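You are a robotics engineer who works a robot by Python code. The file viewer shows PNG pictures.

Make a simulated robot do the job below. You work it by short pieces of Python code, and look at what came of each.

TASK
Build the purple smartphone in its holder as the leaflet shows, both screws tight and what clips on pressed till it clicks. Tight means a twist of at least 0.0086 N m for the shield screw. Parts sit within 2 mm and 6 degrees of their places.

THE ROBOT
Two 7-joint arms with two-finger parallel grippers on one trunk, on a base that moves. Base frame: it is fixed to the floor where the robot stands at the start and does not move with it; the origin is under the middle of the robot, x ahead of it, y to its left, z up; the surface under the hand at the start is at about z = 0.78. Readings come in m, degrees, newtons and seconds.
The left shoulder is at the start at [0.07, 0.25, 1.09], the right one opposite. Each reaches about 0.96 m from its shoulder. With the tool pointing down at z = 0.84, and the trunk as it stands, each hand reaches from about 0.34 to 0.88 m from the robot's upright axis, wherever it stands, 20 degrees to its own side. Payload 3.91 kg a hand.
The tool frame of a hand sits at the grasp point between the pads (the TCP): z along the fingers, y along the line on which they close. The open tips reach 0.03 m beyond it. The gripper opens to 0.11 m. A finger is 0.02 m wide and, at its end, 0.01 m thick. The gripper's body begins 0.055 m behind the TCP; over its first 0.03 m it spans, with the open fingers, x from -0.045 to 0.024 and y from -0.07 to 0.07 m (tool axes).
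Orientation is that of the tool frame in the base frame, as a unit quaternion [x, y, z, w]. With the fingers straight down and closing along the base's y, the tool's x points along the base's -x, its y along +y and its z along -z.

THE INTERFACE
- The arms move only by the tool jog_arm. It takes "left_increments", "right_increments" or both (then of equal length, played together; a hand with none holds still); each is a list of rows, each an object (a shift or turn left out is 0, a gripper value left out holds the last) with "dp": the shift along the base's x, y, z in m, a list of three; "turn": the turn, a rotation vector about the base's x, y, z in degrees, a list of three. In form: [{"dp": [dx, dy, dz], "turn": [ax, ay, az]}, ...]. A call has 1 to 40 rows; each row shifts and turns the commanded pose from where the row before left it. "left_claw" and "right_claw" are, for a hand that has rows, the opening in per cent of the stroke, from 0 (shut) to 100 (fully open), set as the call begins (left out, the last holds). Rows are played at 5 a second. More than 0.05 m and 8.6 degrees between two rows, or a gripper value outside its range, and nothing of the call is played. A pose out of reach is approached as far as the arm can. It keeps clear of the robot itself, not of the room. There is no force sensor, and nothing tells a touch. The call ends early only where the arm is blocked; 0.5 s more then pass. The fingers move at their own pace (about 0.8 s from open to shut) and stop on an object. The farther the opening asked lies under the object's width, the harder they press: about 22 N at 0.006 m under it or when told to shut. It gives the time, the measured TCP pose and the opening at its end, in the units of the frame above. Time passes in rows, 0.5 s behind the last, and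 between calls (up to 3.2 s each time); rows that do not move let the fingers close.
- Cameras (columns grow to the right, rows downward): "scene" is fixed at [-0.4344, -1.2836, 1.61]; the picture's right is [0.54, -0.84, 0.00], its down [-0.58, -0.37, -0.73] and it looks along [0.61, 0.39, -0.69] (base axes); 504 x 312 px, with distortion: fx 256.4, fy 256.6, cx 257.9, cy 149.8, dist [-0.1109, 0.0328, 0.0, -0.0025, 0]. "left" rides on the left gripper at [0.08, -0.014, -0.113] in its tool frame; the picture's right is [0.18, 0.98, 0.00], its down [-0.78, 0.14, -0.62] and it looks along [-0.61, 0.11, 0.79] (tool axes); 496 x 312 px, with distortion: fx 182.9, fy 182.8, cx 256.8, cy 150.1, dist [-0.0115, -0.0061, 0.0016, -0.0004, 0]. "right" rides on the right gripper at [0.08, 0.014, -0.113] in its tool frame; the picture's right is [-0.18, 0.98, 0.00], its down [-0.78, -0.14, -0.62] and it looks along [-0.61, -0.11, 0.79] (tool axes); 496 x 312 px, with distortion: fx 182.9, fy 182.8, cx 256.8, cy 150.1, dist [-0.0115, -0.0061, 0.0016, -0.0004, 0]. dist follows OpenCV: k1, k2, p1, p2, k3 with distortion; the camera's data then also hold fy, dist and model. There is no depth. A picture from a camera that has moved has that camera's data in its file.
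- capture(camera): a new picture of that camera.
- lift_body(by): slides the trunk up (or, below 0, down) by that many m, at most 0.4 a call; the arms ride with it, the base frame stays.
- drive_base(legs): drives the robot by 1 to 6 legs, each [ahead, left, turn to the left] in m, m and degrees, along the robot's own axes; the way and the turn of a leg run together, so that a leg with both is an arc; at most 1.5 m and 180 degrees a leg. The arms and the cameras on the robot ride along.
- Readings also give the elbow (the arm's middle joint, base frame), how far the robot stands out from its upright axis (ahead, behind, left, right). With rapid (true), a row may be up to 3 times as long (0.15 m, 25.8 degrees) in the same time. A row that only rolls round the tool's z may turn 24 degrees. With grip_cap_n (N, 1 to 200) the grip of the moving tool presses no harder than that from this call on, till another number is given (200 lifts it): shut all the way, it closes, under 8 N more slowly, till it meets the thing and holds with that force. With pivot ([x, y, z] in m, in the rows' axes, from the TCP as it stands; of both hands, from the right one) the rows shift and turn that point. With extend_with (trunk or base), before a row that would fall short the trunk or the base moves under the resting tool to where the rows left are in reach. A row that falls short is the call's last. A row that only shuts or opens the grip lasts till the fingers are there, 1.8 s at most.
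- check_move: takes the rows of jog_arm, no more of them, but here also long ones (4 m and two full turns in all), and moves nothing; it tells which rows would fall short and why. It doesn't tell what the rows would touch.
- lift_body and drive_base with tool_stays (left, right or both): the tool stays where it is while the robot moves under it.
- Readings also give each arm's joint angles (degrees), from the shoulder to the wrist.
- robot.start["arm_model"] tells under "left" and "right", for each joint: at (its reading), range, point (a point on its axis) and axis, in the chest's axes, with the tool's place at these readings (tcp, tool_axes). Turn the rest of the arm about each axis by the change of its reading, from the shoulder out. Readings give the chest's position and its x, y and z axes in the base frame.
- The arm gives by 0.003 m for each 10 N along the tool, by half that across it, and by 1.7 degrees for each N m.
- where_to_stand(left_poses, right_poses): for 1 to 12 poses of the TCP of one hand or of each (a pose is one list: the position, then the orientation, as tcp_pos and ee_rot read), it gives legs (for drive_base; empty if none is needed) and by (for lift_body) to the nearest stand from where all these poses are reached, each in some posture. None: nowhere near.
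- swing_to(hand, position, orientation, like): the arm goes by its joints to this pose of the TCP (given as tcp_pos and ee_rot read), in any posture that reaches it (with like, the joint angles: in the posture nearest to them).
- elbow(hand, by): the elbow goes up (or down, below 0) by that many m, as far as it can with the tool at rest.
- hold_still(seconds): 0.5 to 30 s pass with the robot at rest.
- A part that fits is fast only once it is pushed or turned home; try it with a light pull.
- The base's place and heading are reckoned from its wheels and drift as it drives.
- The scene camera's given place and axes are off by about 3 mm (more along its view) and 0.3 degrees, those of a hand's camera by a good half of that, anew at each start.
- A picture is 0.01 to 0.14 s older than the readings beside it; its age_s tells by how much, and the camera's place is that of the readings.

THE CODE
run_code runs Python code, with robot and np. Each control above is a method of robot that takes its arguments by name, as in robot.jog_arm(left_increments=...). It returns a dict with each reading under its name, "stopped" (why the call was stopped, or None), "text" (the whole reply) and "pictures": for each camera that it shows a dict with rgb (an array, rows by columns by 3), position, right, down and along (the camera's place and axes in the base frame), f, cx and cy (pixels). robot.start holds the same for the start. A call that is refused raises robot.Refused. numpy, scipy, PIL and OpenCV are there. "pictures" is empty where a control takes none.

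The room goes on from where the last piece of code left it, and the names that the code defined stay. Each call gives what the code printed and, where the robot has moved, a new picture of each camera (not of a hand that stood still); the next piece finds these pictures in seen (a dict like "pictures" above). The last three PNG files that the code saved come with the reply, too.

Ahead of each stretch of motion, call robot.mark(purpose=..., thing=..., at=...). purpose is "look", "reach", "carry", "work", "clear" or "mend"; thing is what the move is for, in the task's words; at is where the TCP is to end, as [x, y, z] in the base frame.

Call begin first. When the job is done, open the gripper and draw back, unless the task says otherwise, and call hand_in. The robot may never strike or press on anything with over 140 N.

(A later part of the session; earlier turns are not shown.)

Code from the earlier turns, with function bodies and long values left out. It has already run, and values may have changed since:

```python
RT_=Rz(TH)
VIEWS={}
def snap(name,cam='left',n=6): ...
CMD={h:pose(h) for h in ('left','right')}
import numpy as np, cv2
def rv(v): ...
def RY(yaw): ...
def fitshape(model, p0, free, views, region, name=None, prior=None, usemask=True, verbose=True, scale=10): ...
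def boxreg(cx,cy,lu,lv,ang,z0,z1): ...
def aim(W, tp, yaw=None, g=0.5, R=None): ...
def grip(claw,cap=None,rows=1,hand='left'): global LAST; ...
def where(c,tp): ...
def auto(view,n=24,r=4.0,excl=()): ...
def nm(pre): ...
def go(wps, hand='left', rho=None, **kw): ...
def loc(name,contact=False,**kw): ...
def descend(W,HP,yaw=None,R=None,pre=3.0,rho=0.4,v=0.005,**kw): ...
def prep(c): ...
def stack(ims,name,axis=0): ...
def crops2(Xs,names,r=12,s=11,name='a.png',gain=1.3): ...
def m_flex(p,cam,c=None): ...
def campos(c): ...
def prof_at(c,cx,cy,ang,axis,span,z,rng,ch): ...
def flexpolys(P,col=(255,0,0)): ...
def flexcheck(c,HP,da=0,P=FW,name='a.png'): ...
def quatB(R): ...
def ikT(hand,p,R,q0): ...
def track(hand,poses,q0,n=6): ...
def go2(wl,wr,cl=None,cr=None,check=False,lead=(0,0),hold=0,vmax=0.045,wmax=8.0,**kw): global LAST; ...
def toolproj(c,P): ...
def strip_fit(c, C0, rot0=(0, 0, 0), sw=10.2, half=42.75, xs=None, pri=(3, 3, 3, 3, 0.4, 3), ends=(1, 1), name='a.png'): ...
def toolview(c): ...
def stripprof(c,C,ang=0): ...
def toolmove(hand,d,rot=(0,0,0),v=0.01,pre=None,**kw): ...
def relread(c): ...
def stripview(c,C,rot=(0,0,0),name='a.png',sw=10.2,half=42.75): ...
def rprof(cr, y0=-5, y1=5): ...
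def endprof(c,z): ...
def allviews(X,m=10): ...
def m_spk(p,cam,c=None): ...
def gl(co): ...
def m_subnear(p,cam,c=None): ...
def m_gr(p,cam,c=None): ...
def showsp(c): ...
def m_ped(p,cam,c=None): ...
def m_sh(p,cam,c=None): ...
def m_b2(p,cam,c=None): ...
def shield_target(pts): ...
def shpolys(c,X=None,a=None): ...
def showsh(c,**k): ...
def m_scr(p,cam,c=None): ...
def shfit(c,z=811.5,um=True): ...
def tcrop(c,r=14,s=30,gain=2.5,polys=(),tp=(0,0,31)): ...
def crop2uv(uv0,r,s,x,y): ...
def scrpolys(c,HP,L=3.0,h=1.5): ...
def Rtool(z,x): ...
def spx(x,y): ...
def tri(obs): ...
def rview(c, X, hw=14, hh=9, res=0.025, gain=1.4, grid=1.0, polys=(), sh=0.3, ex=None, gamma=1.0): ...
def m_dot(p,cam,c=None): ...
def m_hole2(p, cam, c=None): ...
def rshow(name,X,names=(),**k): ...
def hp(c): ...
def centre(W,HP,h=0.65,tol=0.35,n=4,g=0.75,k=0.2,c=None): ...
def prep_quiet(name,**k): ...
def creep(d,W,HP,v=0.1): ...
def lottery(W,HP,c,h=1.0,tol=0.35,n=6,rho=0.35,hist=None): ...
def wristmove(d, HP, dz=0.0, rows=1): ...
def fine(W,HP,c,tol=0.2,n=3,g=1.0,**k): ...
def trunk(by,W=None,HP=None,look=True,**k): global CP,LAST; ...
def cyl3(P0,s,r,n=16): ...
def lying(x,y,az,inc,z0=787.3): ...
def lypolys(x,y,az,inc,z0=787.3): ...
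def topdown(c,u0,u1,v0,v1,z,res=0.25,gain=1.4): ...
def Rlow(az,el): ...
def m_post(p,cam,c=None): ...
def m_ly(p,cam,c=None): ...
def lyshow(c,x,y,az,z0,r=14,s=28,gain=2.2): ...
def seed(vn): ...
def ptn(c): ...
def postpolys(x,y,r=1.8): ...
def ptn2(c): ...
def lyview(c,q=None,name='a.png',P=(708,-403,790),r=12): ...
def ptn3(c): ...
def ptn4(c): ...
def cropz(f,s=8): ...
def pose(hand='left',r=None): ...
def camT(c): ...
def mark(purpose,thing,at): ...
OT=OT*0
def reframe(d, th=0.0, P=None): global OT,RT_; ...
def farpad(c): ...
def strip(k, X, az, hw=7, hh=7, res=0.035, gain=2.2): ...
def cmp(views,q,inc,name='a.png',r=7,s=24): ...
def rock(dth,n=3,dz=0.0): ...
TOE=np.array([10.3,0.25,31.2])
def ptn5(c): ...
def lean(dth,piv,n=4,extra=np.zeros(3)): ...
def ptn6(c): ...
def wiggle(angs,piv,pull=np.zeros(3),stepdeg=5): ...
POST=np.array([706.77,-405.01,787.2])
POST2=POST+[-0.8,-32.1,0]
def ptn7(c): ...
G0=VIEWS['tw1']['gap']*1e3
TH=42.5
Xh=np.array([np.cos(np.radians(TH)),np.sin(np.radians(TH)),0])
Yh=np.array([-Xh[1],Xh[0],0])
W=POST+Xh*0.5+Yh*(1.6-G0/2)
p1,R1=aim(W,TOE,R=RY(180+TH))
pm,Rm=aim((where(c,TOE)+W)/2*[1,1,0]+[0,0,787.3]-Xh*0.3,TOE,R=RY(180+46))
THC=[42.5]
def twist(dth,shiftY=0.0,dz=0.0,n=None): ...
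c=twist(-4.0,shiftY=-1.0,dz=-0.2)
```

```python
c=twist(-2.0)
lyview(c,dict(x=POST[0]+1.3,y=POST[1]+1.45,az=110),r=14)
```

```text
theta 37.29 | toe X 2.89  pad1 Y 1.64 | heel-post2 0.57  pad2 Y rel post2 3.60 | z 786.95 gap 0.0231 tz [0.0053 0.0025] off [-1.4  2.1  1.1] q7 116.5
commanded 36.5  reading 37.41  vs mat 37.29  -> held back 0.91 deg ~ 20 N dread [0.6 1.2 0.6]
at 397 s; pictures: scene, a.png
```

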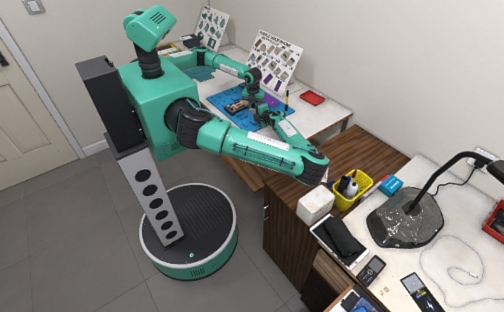

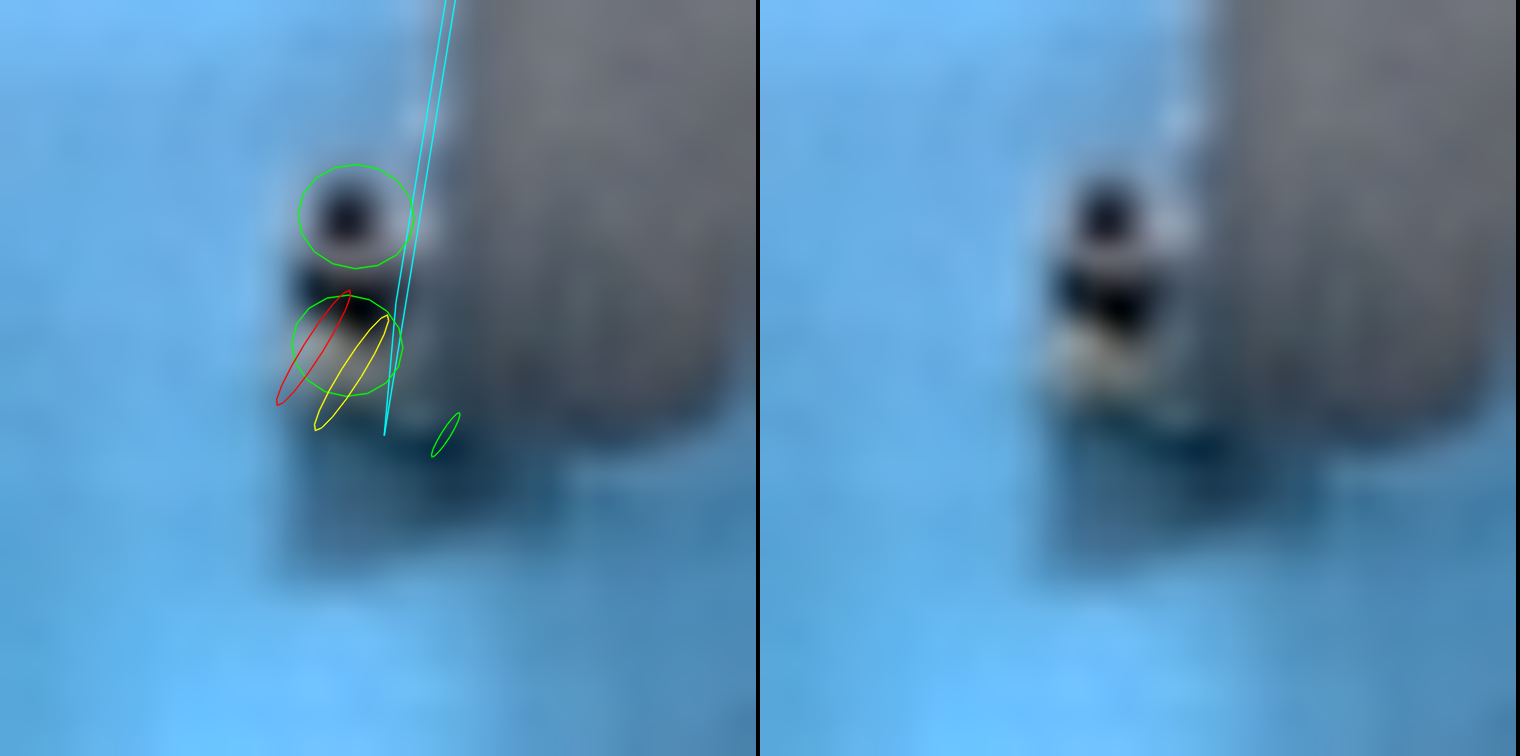

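```python
c=twist(-2.0)
lyview(c,dict(x=POST[0]+1.3,y=POST[1]+1.45,az=110),r=14)
```

```text
theta 35.71 | toe X 3.40  pad1 Y 1.84 | heel-post2 0.39  pad2 Y rel post2 3.84 | z 786.80 gap 0.0236 tz [0.0018 0.0038] off [-1.5  2.3  1. ] q7 114.7
commanded 34.5  reading 35.90  vs mat 35.71  -> held back 1.40 deg ~ 30 N dread [-0.3  0.5  0.3]
at 397 s; pictures: scene, a.png
```

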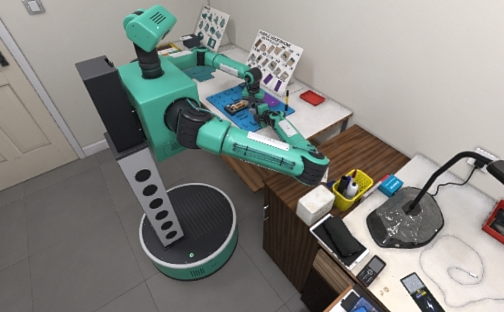

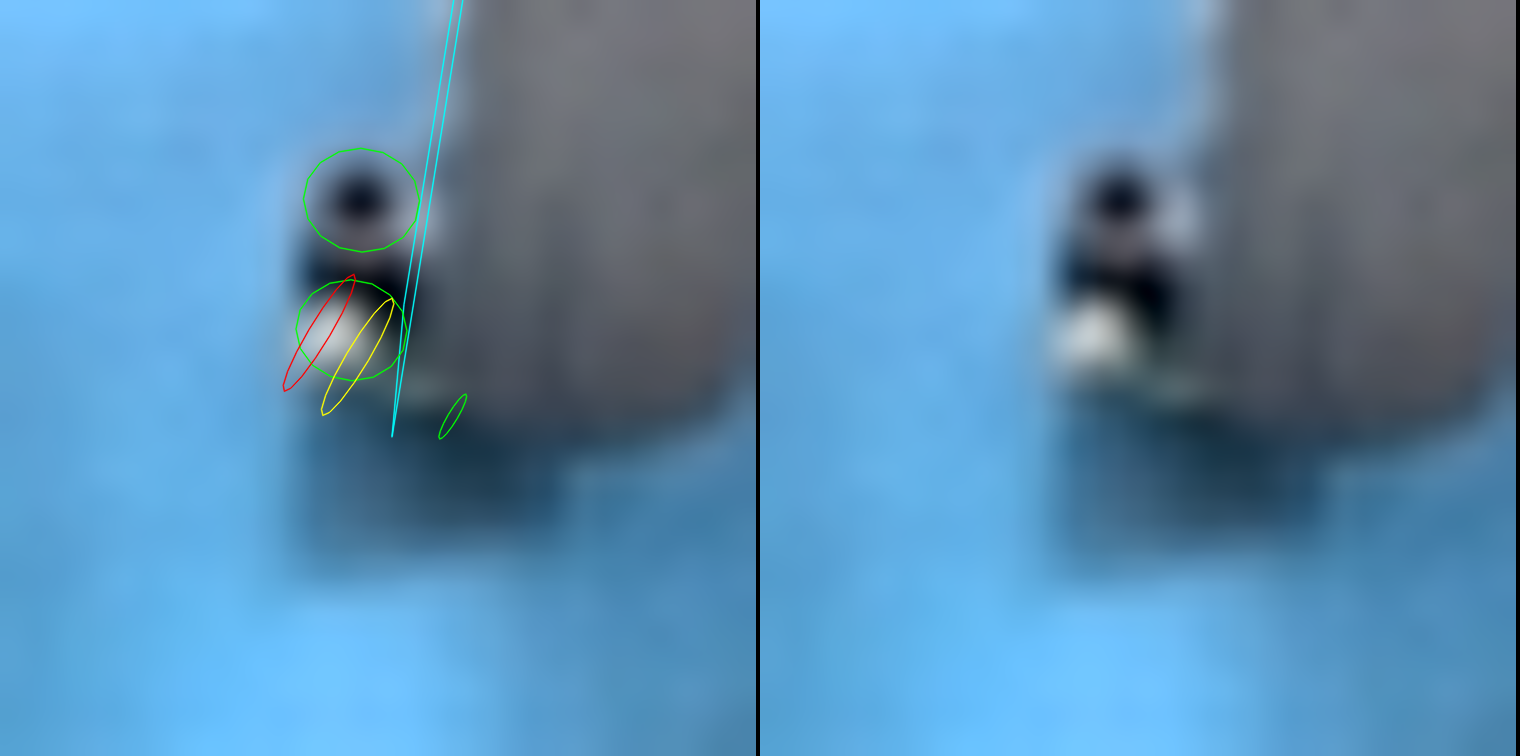

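```python
c=twist(-2.0)
lyview(c,dict(x=POST[0]+1.3,y=POST[1]+1.45,az=110),r=14)
```

```text
theta 34.31 | toe X 4.04  pad1 Y 2.22 | heel-post2 0.39  pad2 Y rel post2 3.98 | z 786.77 gap 0.0243 tz [0.0018 0.0033] off [-1.6  2.7  0.9] q7 113.2
commanded 32.5  reading 34.40  vs mat 34.31  -> held back 1.90 deg ~ 41 N dread [-0.3  0.6  0.2]
at 398 s; pictures: scene, a.png
```

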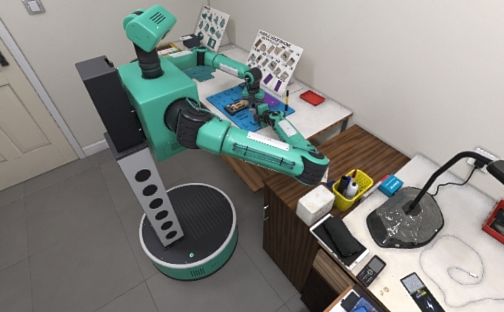

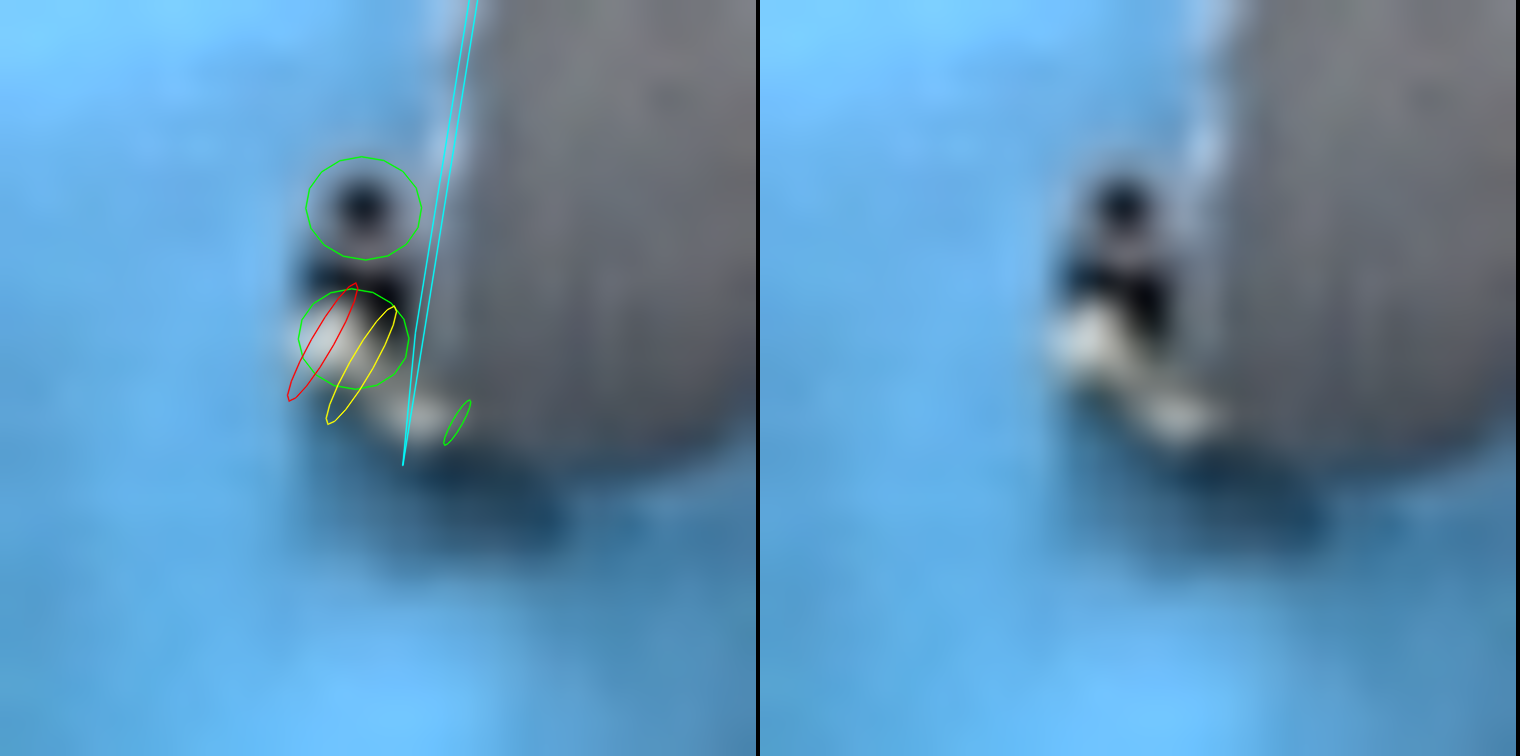

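```python
grip(16.2,200)
c=twist(-1.5,shiftY=-1.0)
lyview(c,dict(x=POST[0]+1.3,y=POST[1]+1.45,az=110),r=14)
```

```text
t=398.7 gap 0.0204 None
theta 32.87 | toe X 3.65  pad1 Y 1.80 | heel-post2 -0.66  pad2 Y rel post2 7.43 | z 786.91 gap 0.0209 tz [-0.0007  0.0007] off [-3.7  4.5  1.1] q7 111.8
commanded 31.0  reading 33.25  vs mat 32.87  -> held back 2.25 deg ~ 48 N dread [-1.2  1.3  0.4]
at 400 s; pictures: scene, left, a.png
```

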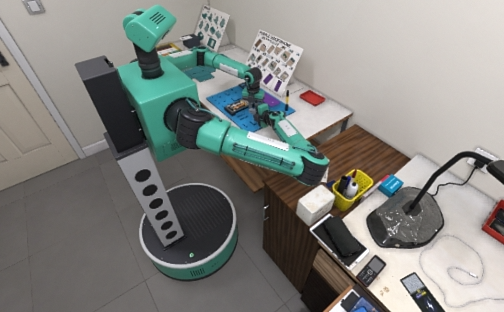

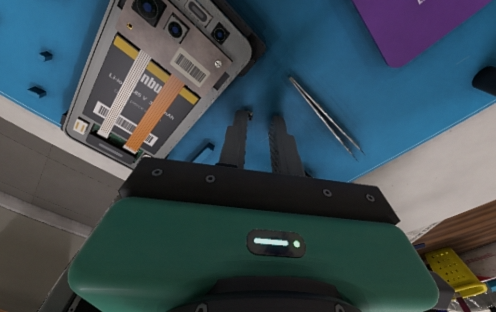

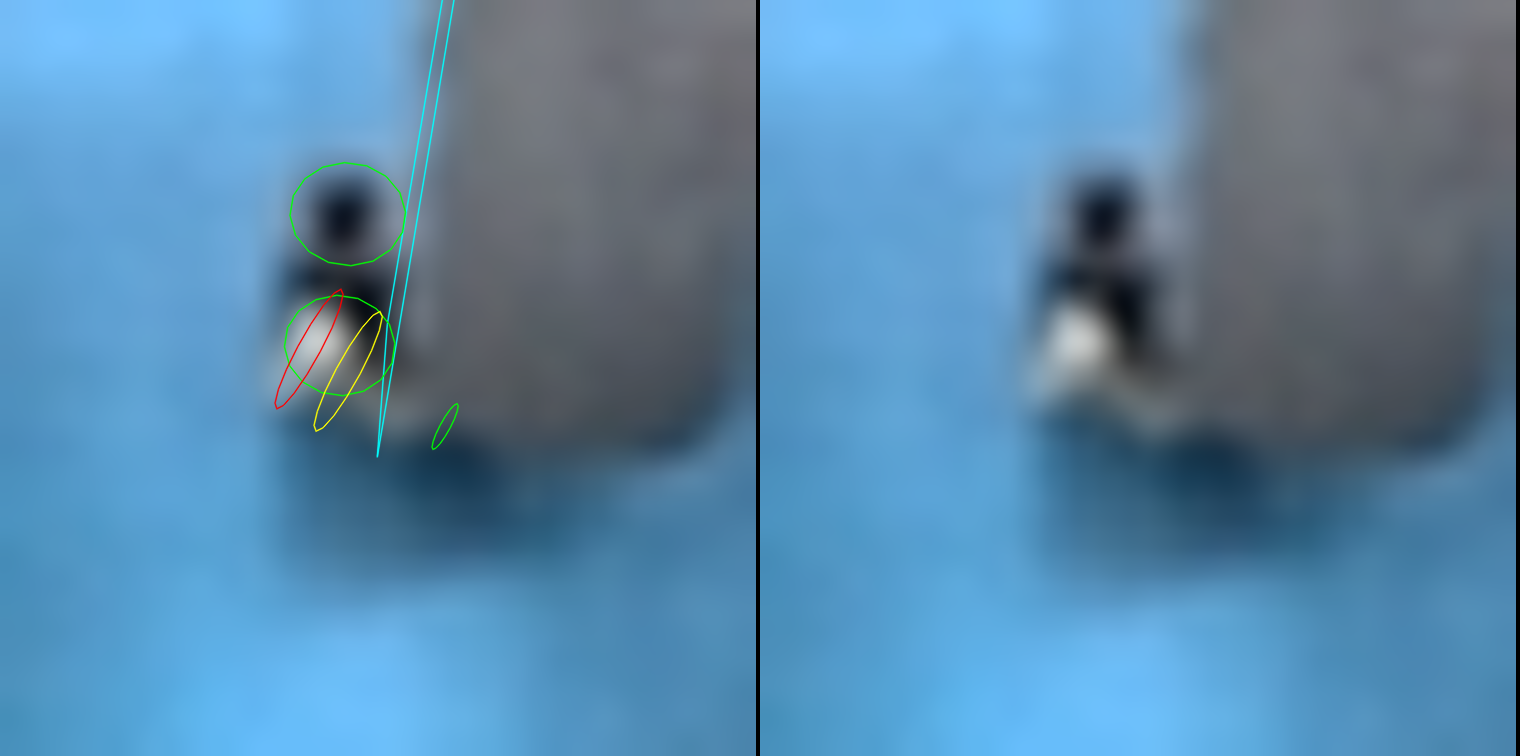

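```python
c=twist(-2.0)
lyview(c,dict(x=POST[0]+1.3,y=POST[1]+1.45,az=110),r=14)
```

```text
theta 31.29 | toe X 4.30  pad1 Y 2.13 | heel-post2 -0.75  pad2 Y rel post2 7.85 | z 786.68 gap 0.0213 tz [-0.0012  0.0006] off [-3.8  4.9  0.9] q7 110.1
commanded 29.0  reading 31.51  vs mat 31.29  -> held back 2.51 deg ~ 54 N dread [-0.2  1.5  0.1]
at 400 s; pictures: scene, a.png
```

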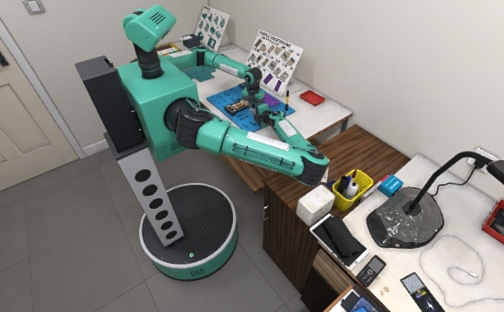

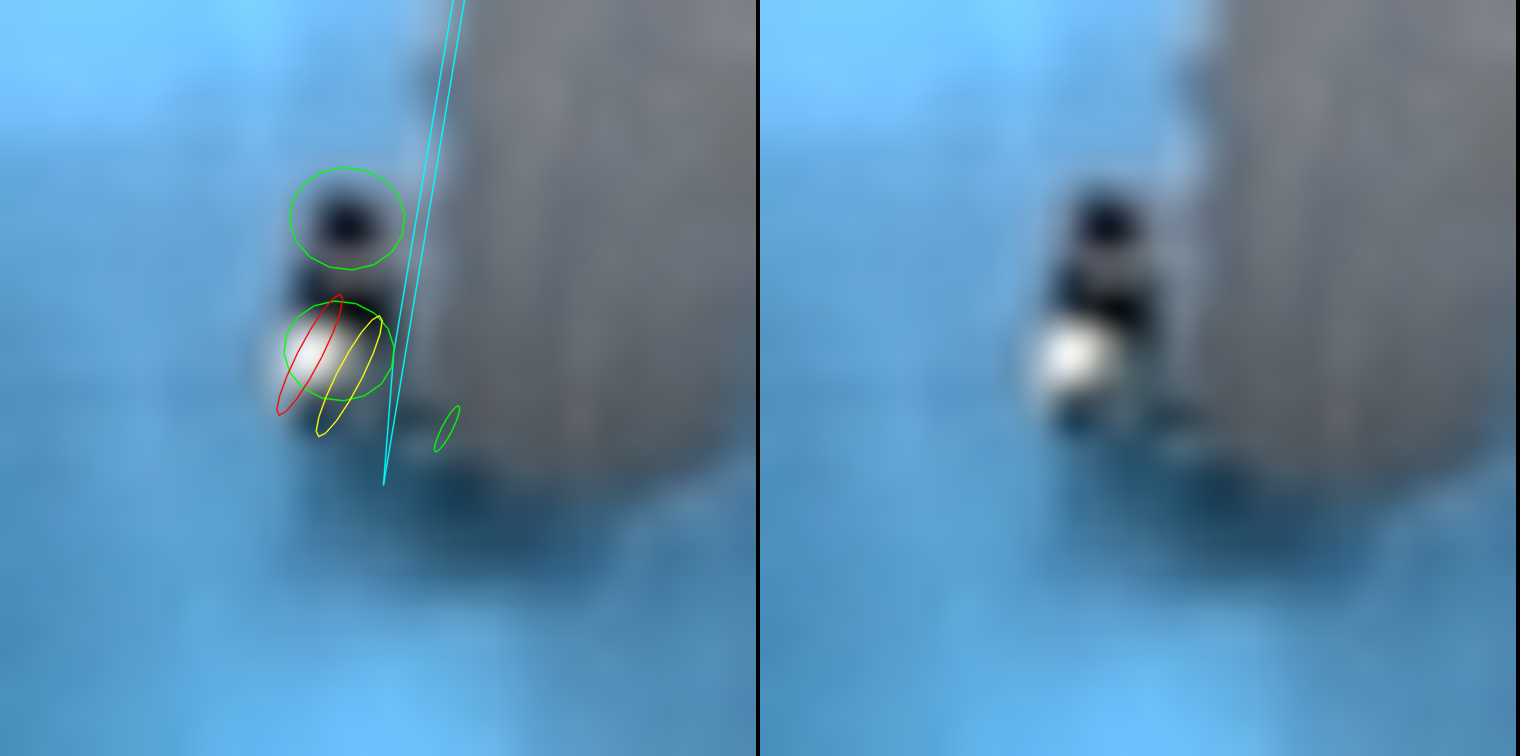

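```python
c=twist(-2.5)
lyview(c,dict(x=POST[0]+1.3,y=POST[1]+1.45,az=110),r=14)
```

```text
theta 27.38 | toe X 8.40  pad1 Y 2.22 | heel-post2 1.47  pad2 Y rel post2 9.56 | z 788.10 gap 0.0208 tz [0.0023 0.0096] off [-1.6  6.9  2.2] q7 106.1
commanded 26.5  reading 27.49  vs mat 27.38  -> held back 0.99 deg ~ 21 N dread [-0.2  2.9  0.4]
at 402 s; pictures: scene, left, a.png
```

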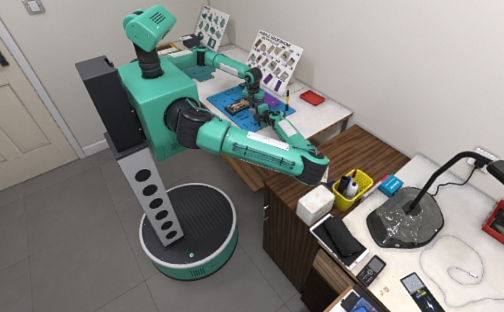

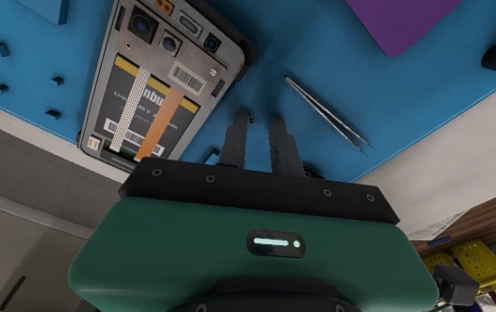

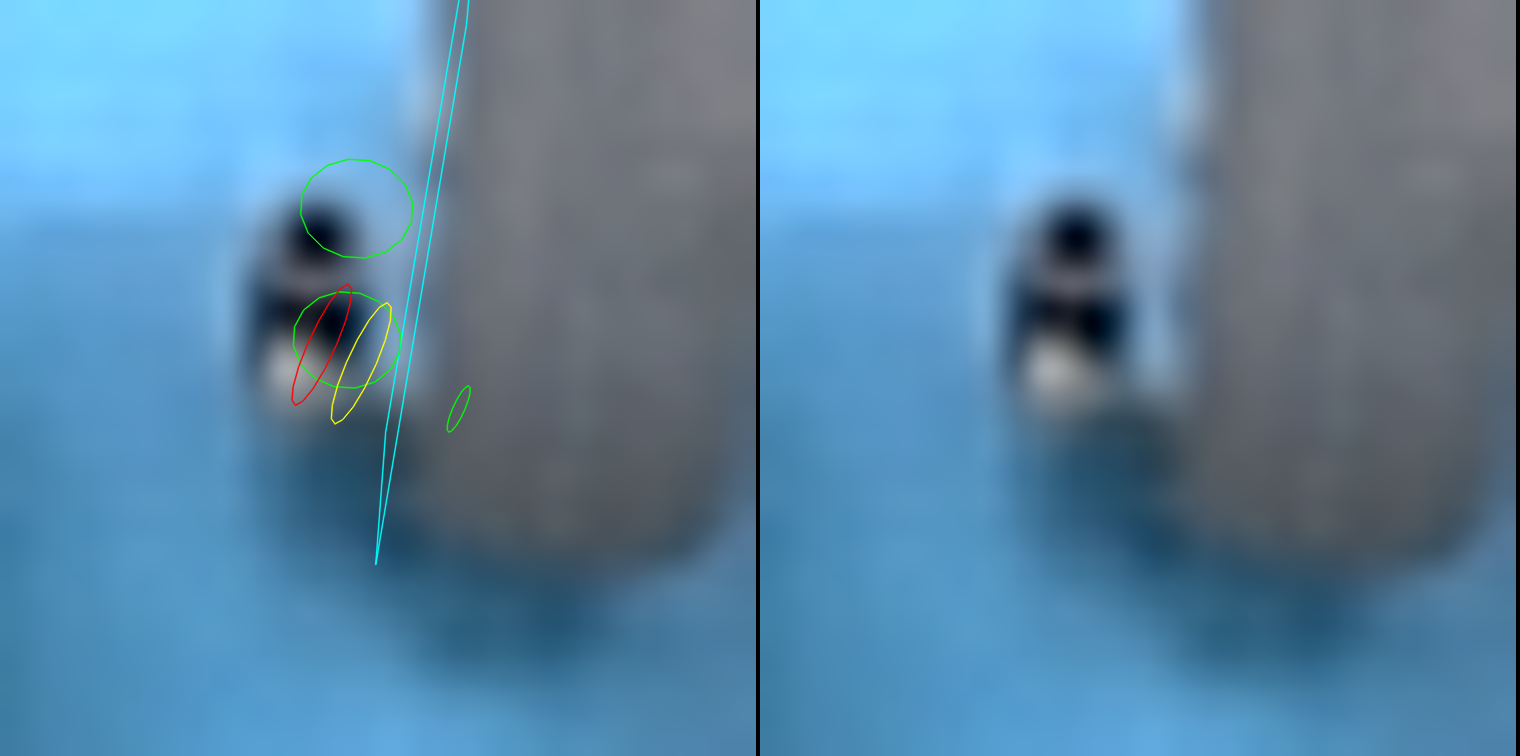

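```python
p0,R0=CMD['left']; X=R0[:,0]*[1,1,0]; Y=np.array([-X[1],X[0],0])
go([(p0+Y*5.5e-3+[0,0,0.002],None,0.003),(p0+Y*6e-3-X*4e-3+[0,0,0.0125],None,0.006)],quiet=True,claw=22)
c=loc('tw9',n=24,search=0.005)
q1=fitshape(m_post,dict(x=706.8,y=-405.0,r=1.8,z=795.9),['x','y'],['tw9'],boxreg(706.0,-405.8,5,5,0,790,796)); POST=np.array([q1['x'],q1['y'],787.2]); ptn7(c)
lyview(c,dict(x=POST[0]+1.3,y=POST[1]+1.45,az=110),r=10)
cr=rshow('R58',[710,-404,790],names=['R52'])
```

```text
pose [ 704.47 -415.16  832.11] sd [0.38 0.5  0.31] n 5 rms px 0.38 d_read [ 1.58  0.48  1.83 -0.09 -0.05 -1.09] bad [('scrB', [0.2, 0.8])]
  act-cmd [ 2.13 -5.43  0.37] deg [-0.81  0.02 -1.68] yaw -154.30 tool z [ 0.002  -0.0047 -1.    ] TIP [ 704.53 -415.3   802.11]
  off-mean [0.48 1.43 2.62]
x=703.71(0.40) y=-406.26(0.33) rms 6.0
theta 25.70 | toe X 7.12  pad1 Y 3.24 | heel-post2 -3.94  pad2 Y rel post2 8.02 | z 800.91 gap 0.024 tz [ 0.002  -0.0047] off [0.5 1.4 2.6] q7 106.3
at 403 s; pictures: scene, left, a.png, b.png
```

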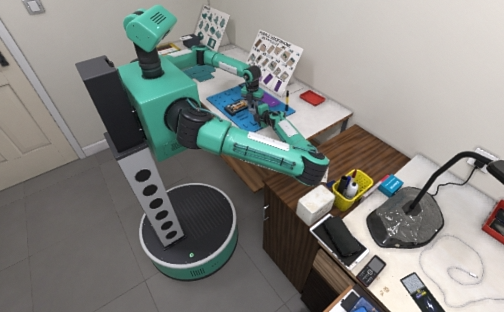

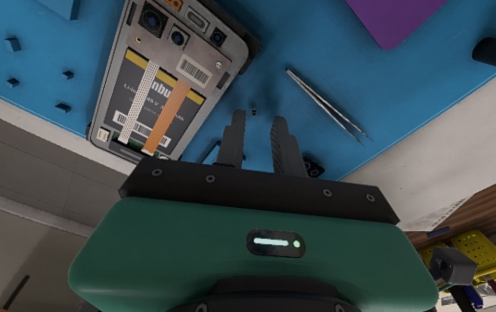

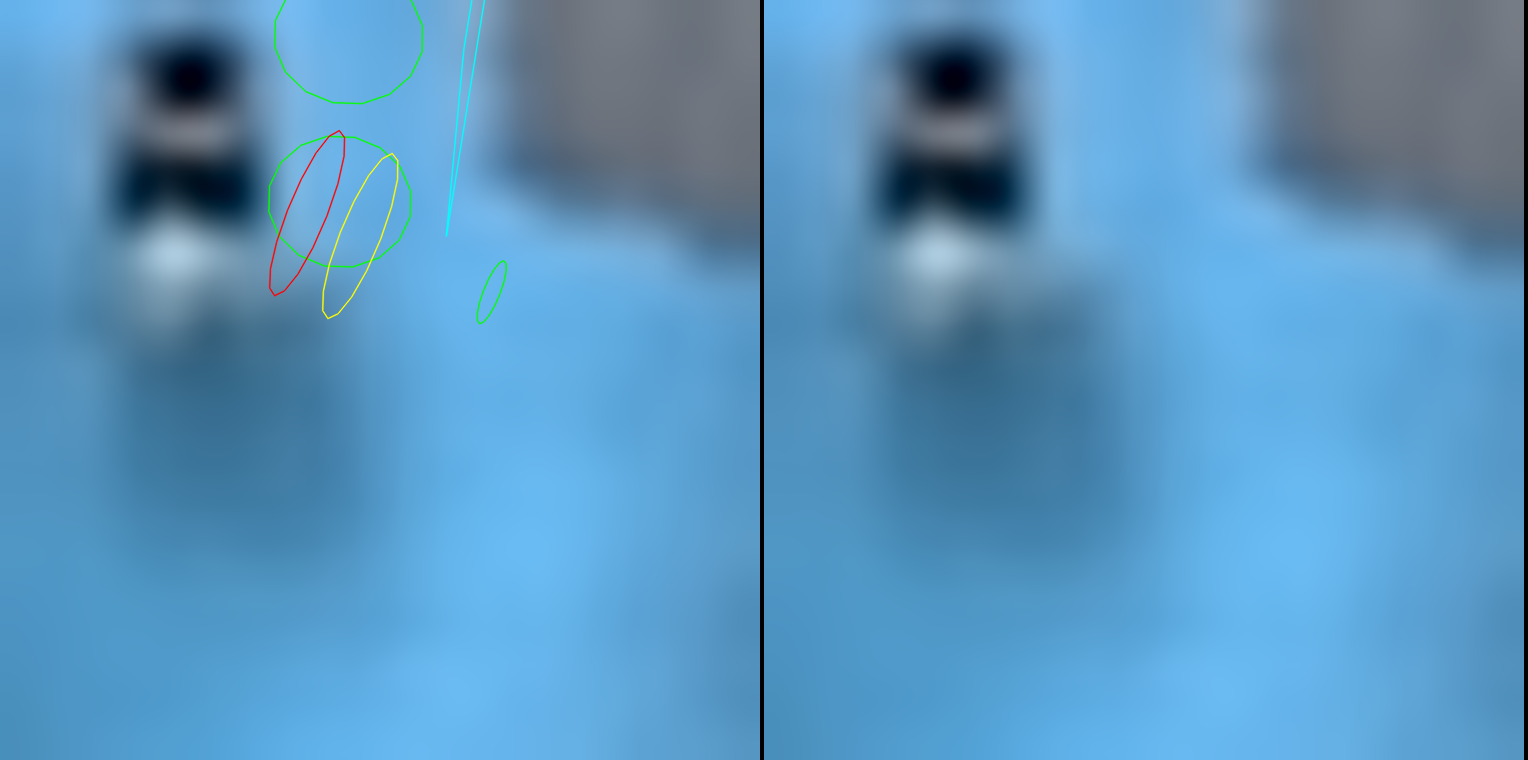

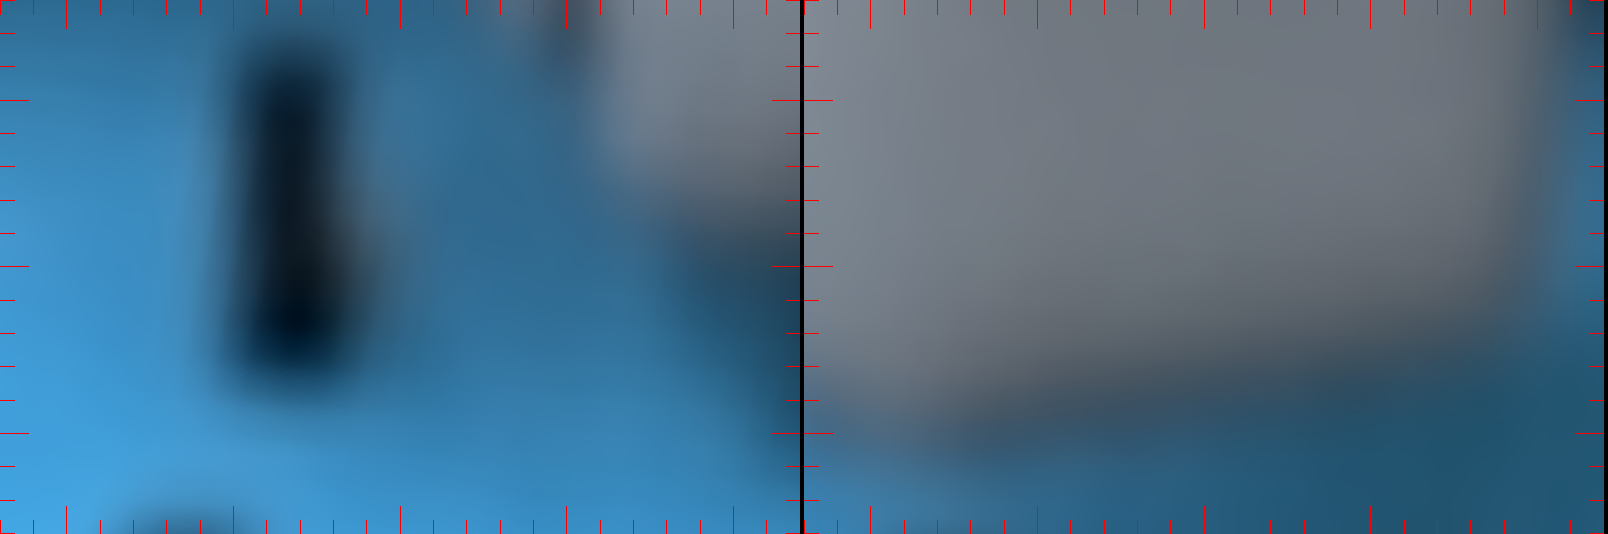

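```python
c=prep(snap('tw10',n=16))
q1=fitshape(m_post,dict(x=706.0,y=-411.5,r=1.8,z=795.9),['x','y'],['tw10'],boxreg(705.0,-411.5,8,8,0,790,796),name='c.png')
print(c['p']*1e3, c['tcp']*1e3)
stack([topdown(c,690,730,-430,-390,795.9,res=0.05,gain=1.8)],'a.png')
```

```text
x=704.63(0.14) y=-409.56(0.13) rms 4.6
[ 702.89814961 -415.64372958  830.28483394] [ 703.30303574 -415.20963757  829.9       ]
at 403 s; pictures: c.png, a.png
```

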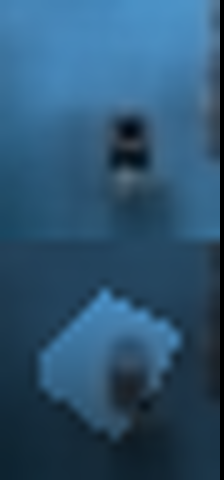

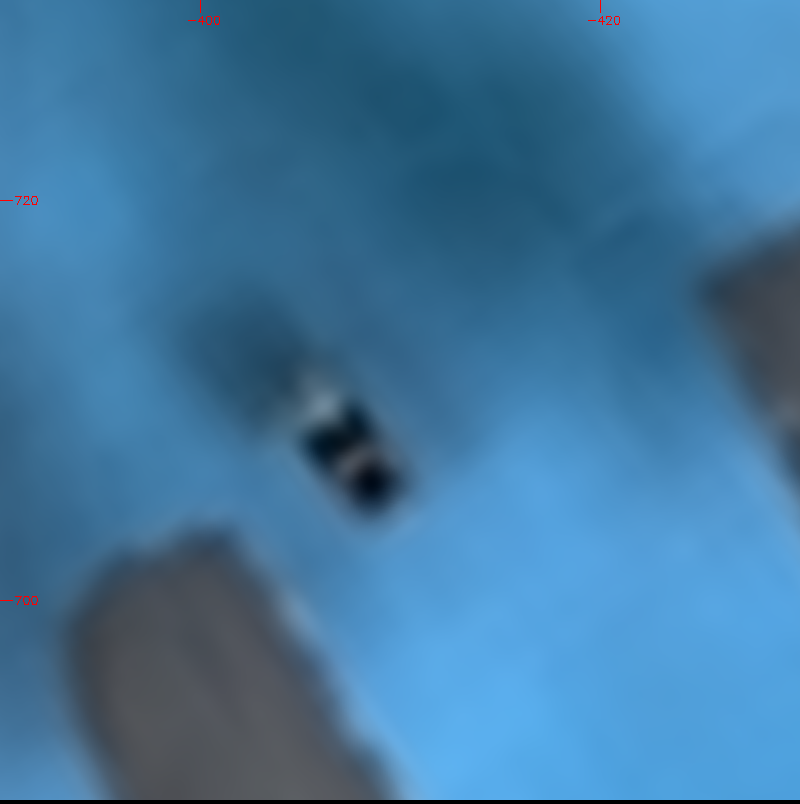

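```python
CMD['left']=(c['p'].copy(),c['R'].copy())
reframe([-0.8,-3.7])
c=loc('tw11',n=24,search=0.005)
q1=fitshape(m_post,dict(x=706.8,y=-405.0,r=1.8,z=795.9),['x','y'],['tw11'],boxreg(706.0,-405.8,5,5,0,790,796)); POST=np.array([q1['x'],q1['y'],787.2])
ims=[]
for k in ('tw1','tw11'):
    c_=VIEWS[k]; ims.append(topdown(c_,698,716,-413,-395,789.1,res=0.025,gain=2.2))
stack(ims,'a.png',axis=1); print(OT*1e3, np.degrees(np.arctan2(RT_[1,0],RT_[0,0])))
```

```text
pose [ 703.03 -412.4   828.73] sd [0.25 0.18 0.25] n 5 rms px 0.10 d_read [-0.67 -0.45 -1.56 -0.01 -0.01 -0.02] bad []
  act-cmd [-0.67 -0.45 -1.56] deg [-0.01 -0.01 -0.02] yaw -153.23 tool z [ 0.0014 -0.0033 -1.    ] TIP [ 703.07 -412.5   798.73]
  off-mean [-1.77  0.49 -0.76]
x=706.60(0.15) y=-404.90(0.13) rms 5.1
[  2.34505071 -18.23109955   0.        ] -18.77
at 403 s; pictures: a.png
```

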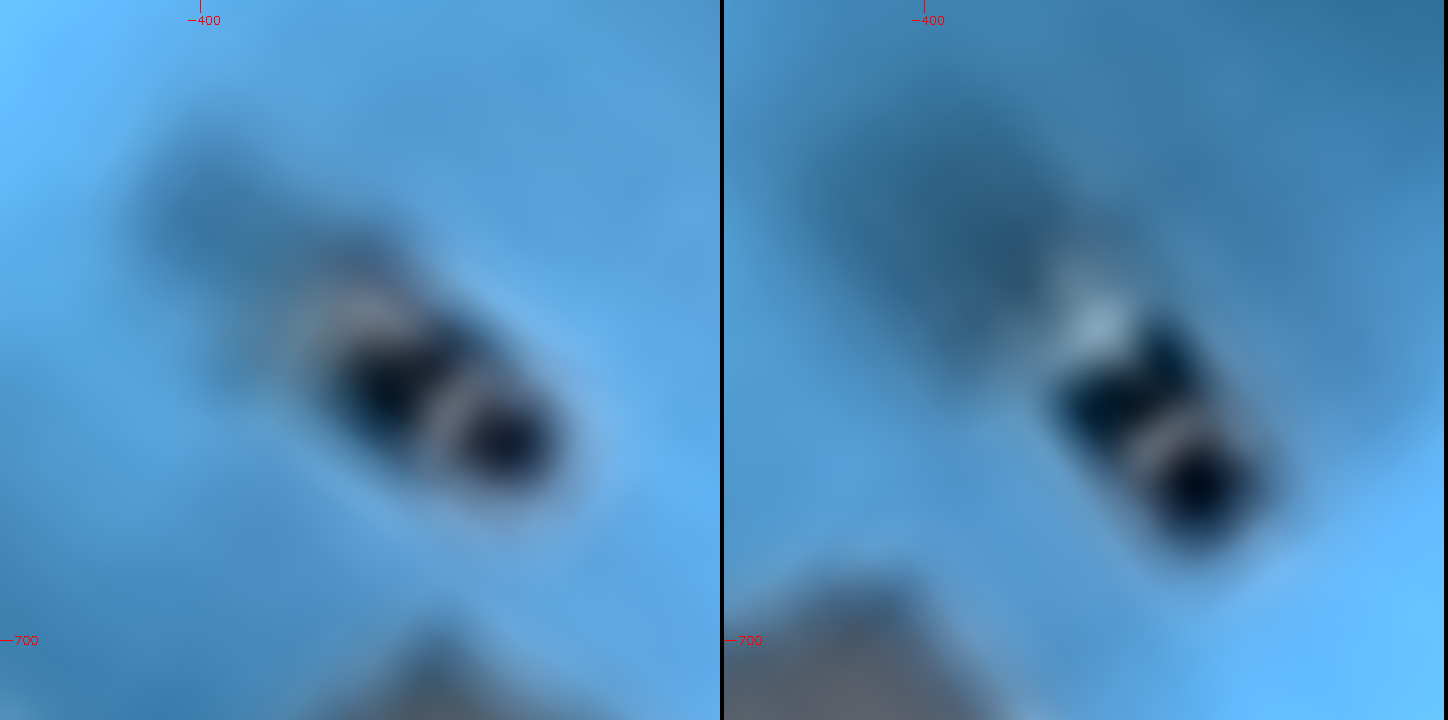

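```python
import itertools,time
def wedge_sim(cfgs,loads,Fmax=14.0,steps=9000):
    # unit contact stiffness; frame: x = outward along the head's plane, y = along the shank
    items=list(itertools.product(range(len(cfgs)),range(len(loads)))); M=len(items); NB=12
    bc=np.zeros((M,NB,2))+50; ba=np.zeros((M,NB)); bh=np.ones((M,NB,2))*0.1; mu=np.zeros(M); ht=np.zeros(M)
    for m,(i,j) in enumerate(items):
        n,ri,ro,wr,ph,mu_,t=cfgs[i]; a=np.radians(ph+360/n*np.arange(n)); rm=(ri+ro)/2
        bc[m,:n]=np.c_[np.cos(a),np.sin(a)]*rm; ba[m,:n]=a; bh[m,:n]=[(ro-ri)/2,(ri+(ro-ri)*wr)*np.tan(np.pi/n)]; mu[m]=mu_; ht[m]=t
    LP=np.array([loads[j][1] for i,j in items],float); LD=np.array([[np.cos(np.radians(loads[j][2])),np.sin(np.radians(loads[j][2]))] for i,j in items])
    q=np.zeros((M,3)); q[:,0]=1.55; q[:,1]=0.1; slip=np.zeros((M,2,NB)); out=np.full(M,np.inf); rest=None; qe=q.copy()
    Bx=np.stack([np.cos(ba),np.sin(ba)],-1); By=np.stack([-np.sin(ba),np.cos(ba)],-1); dq=np.zeros((M,3)); far=np.zeros(M)
    for it in range(steps+600):
        if it==600: rest=q.copy()
        F=Fmax*max(0,it-600)/steps
        ex=np.c_[np.cos(q[:,2]),np.sin(q[:,2])]; ey=np.c_[-ex[:,1],ex[:,0]]; W=np.zeros((M,3)); tot=np.zeros(M)
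        for si in range(2):
            h=np.c_[np.full(M,2.15),ht/2] if si==0 else np.c_[np.full(M,.82),np.full(M,1.8)]
            cc=q[:,:2]+(0 if si==0 else ey*(ht/2+1.8)[:,None]); d=cc[:,None]-bc
            Ax=np.broadcast_to(ex[:,None],d.shape); Ay=np.broadcast_to(ey[:,None],d.shape); AX=np.stack([Ax,Ay,Bx,By],2)
            dot=lambda a,b:(a*b).sum(-1)
            ra=h[:,0,None,None]*abs(dot(AX,Ax[:,:,None]))+h[:,1,None,None]*abs(dot(AX,Ay[:,:,None])); rb=bh[...,0,None]*abs(dot(AX,Bx[:,:,None]))+bh[...,1,None]*abs(dot(AX,By[:,:,None]))
            dn=dot(AX,d[:,:,None]); pen=ra+rb-abs(dn); k=pen.argmin(-1)[...,None]; dep=np.maximum(np.take_along_axis(pen,k,-1)[...,0],0)
            n=np.take_along_axis(AX*np.sign(dn)[...,None],k[...,None],2)[:,:,0]; k=k[...,0]; sg=lambda x:np.tanh(x/0.04)
            pb=bc+Bx*(bh[...,0]*sg(dot(Bx,n)))[...,None]+By*(bh[...,1]*sg(dot(By,n)))[...,None]
            pa=cc[:,None]-Ax*(h[:,0,None]*sg(dot(Ax,n)))[...,None]-Ay*(h[:,1,None]*sg(dot(Ay,n)))[...,None]
            t=np.stack([-n[...,1],n[...,0]],-1); useb=k<2
            P=np.where(useb[...,None],pb-n*dep[...,None]/2,pa+n*dep[...,None]/2)
            rc=np.where(useb[...,None],cc[:,None],bc); lim=np.where(k==0,h[:,1,None],np.where(k==1,h[:,0,None],np.where(k==2,bh[...,1],bh[...,0])))
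            u=dot(P-rc,t); P=P+t*(np.clip(u,-lim,lim)-u)[...,None]; r=P-q[:,None,:2]
            vt=dot(dq[:,None,:2]+dq[:,2,None,None]*np.stack([-r[...,1],r[...,0]],-1),t)
            slip[:,si]=np.clip(slip[:,si]-4*vt,-mu[:,None]*dep,mu[:,None]*dep)
            f=n*dep[...,None]+t*slip[:,si][...,None]; W[:,:2]+=f.sum(1); W[:,2]+=(r[...,0]*f[...,1]-r[...,1]*f[...,0]).sum(1); tot+=dep.sum(1)
        r=ex*LP[:,:1]+ey*LP[:,1:]; W[:,:2]+=F*LD; W[:,2]+=F*(r[:,0]*LD[:,1]-r[:,1]*LD[:,0])
        dq=W*[0.02,0.02,0.008]; dq=dq/np.maximum(1,np.abs(dq*[1,1,2]).max(1)/0.03)[:,None]; live=np.isinf(out); dq[~live]=0; q+=dq
        new=live&(tot<1e-3)&(np.hypot(q[:,0],q[:,1])>2.2); out[new]=F; qe[new]=q[new]
    return out.reshape(len(cfgs),len(loads)),rest.reshape(len(cfgs),len(loads),3)[:,0],q.reshape(len(cfgs),len(loads),3)
loads=[('pull',(2,0),0),('twist',(-0.8,3.2),15),('lever',(-0.8,4.1),-10),('lever60',(-0.8,4.1),-55),('head+19',(2.0,-.6),109),('head0',(1.2,-.6),90),('head-20',(0.6,-.6),70),('axial+',(0,3),90),('tip-',(0,4.2),-90),('headb',(1.8,.6),-90)]
cfgs=[(n,1.0,1.8,wr,ph*180/n,mu_,1.3) for n in (4,6,8,12) for wr in (0.5,1.0) for ph in (0.3,1.0) for mu_ in (0.5,1.0)]
t0=time.time(); E,rest,qf=wedge_sim(cfgs,loads,Fmax=8,steps=2400); print(time.time()-t0)
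print([l[0] for l in loads])
for cf,e,r in zip(cfgs,E,rest): print(cf[0],cf[3],cf[4],cf[5],'rest',(r*[1,1,57.3]).round(1),e.round(1))
```

```text
19.525760889053345
['pull', 'twist', 'lever', 'lever60', 'head+19', 'head0', 'head-20', 'axial+', 'tip-', 'headb']
4 0.5 13.5 0.5 rest [  1.5  -0.8 -54.4] [1.6 0.7 0.7 1.  3.  2.5 2.3 2.8 1.1 1.7]
4 0.5 13.5 1.0 rest [  1.6  -0.6 -36.9] [2.3 0.9 0.8 1.1 3.1 2.8 2.4 3.3 1.3 2.6]
4 0.5 45.0 0.5 rest [  1.6   0.1 -30.6] [1.8 0.7 0.9 1.2 1.6 1.7 1.8 2.3 1.6 2. ]
4 0.5 45.0 1.0 rest [  1.6   0.2 -14.7] [2.7 0.8 1.  1.4 2.2 2.1 2.1 2.7 1.8 3.1]
4 1.0 13.5 0.5 rest [  1.6  -0.8 -74.4] [0.7 0.4 0.4 0.5 3.2 1.4 0.5 2.9 1.2 1.9]
4 1.0 13.5 1.0 rest [  1.5  -0.7 -74. ] [0.8 0.4 0.4 0.6 4.2 1.8 0.7 3.5 1.4 3.1]
4 1.0 45.0 0.5 rest [  1.6   0.3 -42.7] [0.8 0.5 0.5 1.3 1.3 0.6 0.5 0.9 1.8 2.5]
4 1.0 45.0 1.0 rest [  1.6   0.2 -42.2] [1.  0.5 0.6 1.5 1.5 1.  0.6 1.  2.1 4.2]
6 0.5 9.0 0.5 rest [  1.6  -0.2 -13.4] [1.5 1.5 0.9 0.9 1.6 1.6 1.5 2.  1.1 1.6]
6 0.5 9.0 1.0 rest [ 1.6 -0.1 -8.4] [2.4 2.1 1.3 1.1 1.8 1.9 2.2 2.2 1.3 2.5]
6 0.5 30.0 0.5 rest [  1.6   0.1 -12.7] [1.6 1.1 0.8 1.  1.4 1.4 1.4 1.8 1.3 1.6]
6 0.5 30.0 1.0 rest [  1.6   0.1 -11.8] [2.4 1.5 1.2 1.2 1.7 1.8 2.  1.7 1.5 2.6]
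6 1.0 9.0 0.5 rest [ 1.6  0.1 -0.7] [1.6 1.7 1.  0.9 1.4 1.5 1.6 2.3 1.  1.7]
6 1.0 9.0 1.0 rest [ 1.6  0.1 -0.7] [2.7 2.3 1.4 1.4 1.8 2.  2.2 2.3 1.4 2.7]
6 1.0 30.0 0.5 rest [  1.6   0.1 -16. ] [1.8 1.2 0.9 1.  1.5 1.5 1.5 2.1 1.3 1.7]
6 1.0 30.0 1.0 rest [  1.6   0.1 -14.6] [2.8 1.6 1.2 1.4 1.9 2.  2.1 2.4 1.6 3. ]
8 0.5 6.75 0.5 rest [ 1.6  0.  -3.3] [1.5 2.  1.1 0.9 1.4 1.5 1.5 2.  1.1 1.6]
8 0.5 6.75 1.0 rest [ 1.6  0.  -2.7] [2.3 2.8 1.6 1.2 1.7 1.9 2.1 2.1 1.3 2.4]
8 0.5 22.5 0.5 rest [ 1.6  0.1 -5. ] [1.6 1.4 1.  1.  1.4 1.4 1.4 2.1 1.3 1.5]
8 0.5 22.5 1.0 rest [ 1.6  0.1 -3.9] [2.5 2.1 1.3 1.2 1.8 2.  2.1 2.3 1.7 2.8]
8 1.0 6.75 0.5 rest [ 1.6  0.  -1.3] [1.7 2.2 1.2 1.  1.5 1.5 1.6 2.1 1.3 1.7]
8 1.0 6.75 1.0 rest [ 1.6  0.  -1.3] [3.  2.8 1.8 1.2 1.8 2.  2.1 2.2 1.6 2.6]
8 1.0 22.5 0.5 rest [ 1.6  0.1 -8.5] [1.7 1.6 1.  1.  1.4 1.4 1.5 2.  1.3 1.6]
8 1.0 22.5 1.0 rest [ 1.6  0.1 -5.3] [2.8 2.4 1.4 1.3 1.9 2.1 2.2 2.  1.6 3.2]
12 0.5 4.5 0.5 rest [ 1.5 -0.  -3.5] [1.7 2.  1.4 1.  1.3 1.4 1.5 2.  1.2 1.8]
12 0.5 4.5 1.0 rest [ 1.5  0.  -3.8] [2.8 2.7 1.8 1.3 1.9 2.1 2.2 2.2 1.5 3. ]
12 0.5 15.0 0.5 rest [ 1.6  0.1 -4.9] [1.6 1.9 1.2 1.1 1.3 1.4 1.5 2.1 1.4 1.8]
12 0.5 15.0 1.0 rest [ 1.6  0.1 -4.2] [2.6 2.4 1.6 2.  2.  2.  2.3 2.2 1.7 3.1]
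12 1.0 4.5 0.5 rest [ 1.5 -0.  -5.4] [1.7 2.  1.5 1.1 1.3 1.4 1.6 2.1 1.3 1.9]
12 1.0 4.5 1.0 rest [ 1.5 -0.  -5.1] [2.9 2.8 1.9 1.4 2.1 2.2 2.4 2.3 1.8 3.4]
12 1.0 15.0 0.5 rest [ 1.6  0.1 -5. ] [1.8 1.9 1.3 1.1 1.4 1.5 1.6 2.2 1.5 1.9]
12 1.0 15.0 1.0 rest [ 1.6  0.1 -4.2] [3.1 2.6 1.7 1.6 2.  2.2 2.4 2.3 1.9 3.4]
at 403 s; pictures: none, as the robot has not moved
```

```python
ims=[topdown(VIEWS[k],640,672,-442,-390,794.8,res=0.06,gain=2.0) for k in ('wg1','pe1')]
ims2=[topdown(VIEWS[k],640,672,-442,-390,794.8,res=0.06,gain=2.0) for k in ('nd2','ph1')]
stack([np.concatenate(ims,1),np.concatenate(ims2,1)],'a.png')
loads2=[('t%d'%a,(-0.7,4.2),a) for a in (-10,-25,-40,-55,-65,-75,-90)]
cf2=[(n,1.0,1.8,wr,ph*180/n,mu_,1.3) for n in (6,8,12) for wr in (0.5,1.0) for ph in (0.3,1.0) for mu_ in (0.5,1.0)]
E,rest,qf=wedge_sim(cf2,loads2,Fmax=3,steps=2400); print([l[0] for l in loads2]); print(E.mean(0).round(2),E.max(0).round(2)); print(np.median(qf,0).round(1))
```

```text
['t-10', 't-25', 't-40', 't-55', 't-65', 't-75', 't-90']
[1.17 1.   0.96 1.04 1.04 1.03  inf] [1.8  1.49 1.58 2.14 2.07 1.75  inf]
[[ 2.5 -0.8 -1.7]
 [ 2.4 -1.  -1.8]
 [ 2.3 -1.3 -2. ]
 [ 2.1 -1.4 -2.2]
 [ 2.  -1.6 -2.3]
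 [ 1.9 -1.9 -2.5]
 [ 1.6 -2.2 -2.7]]
at 403 s; pictures: a.png
```

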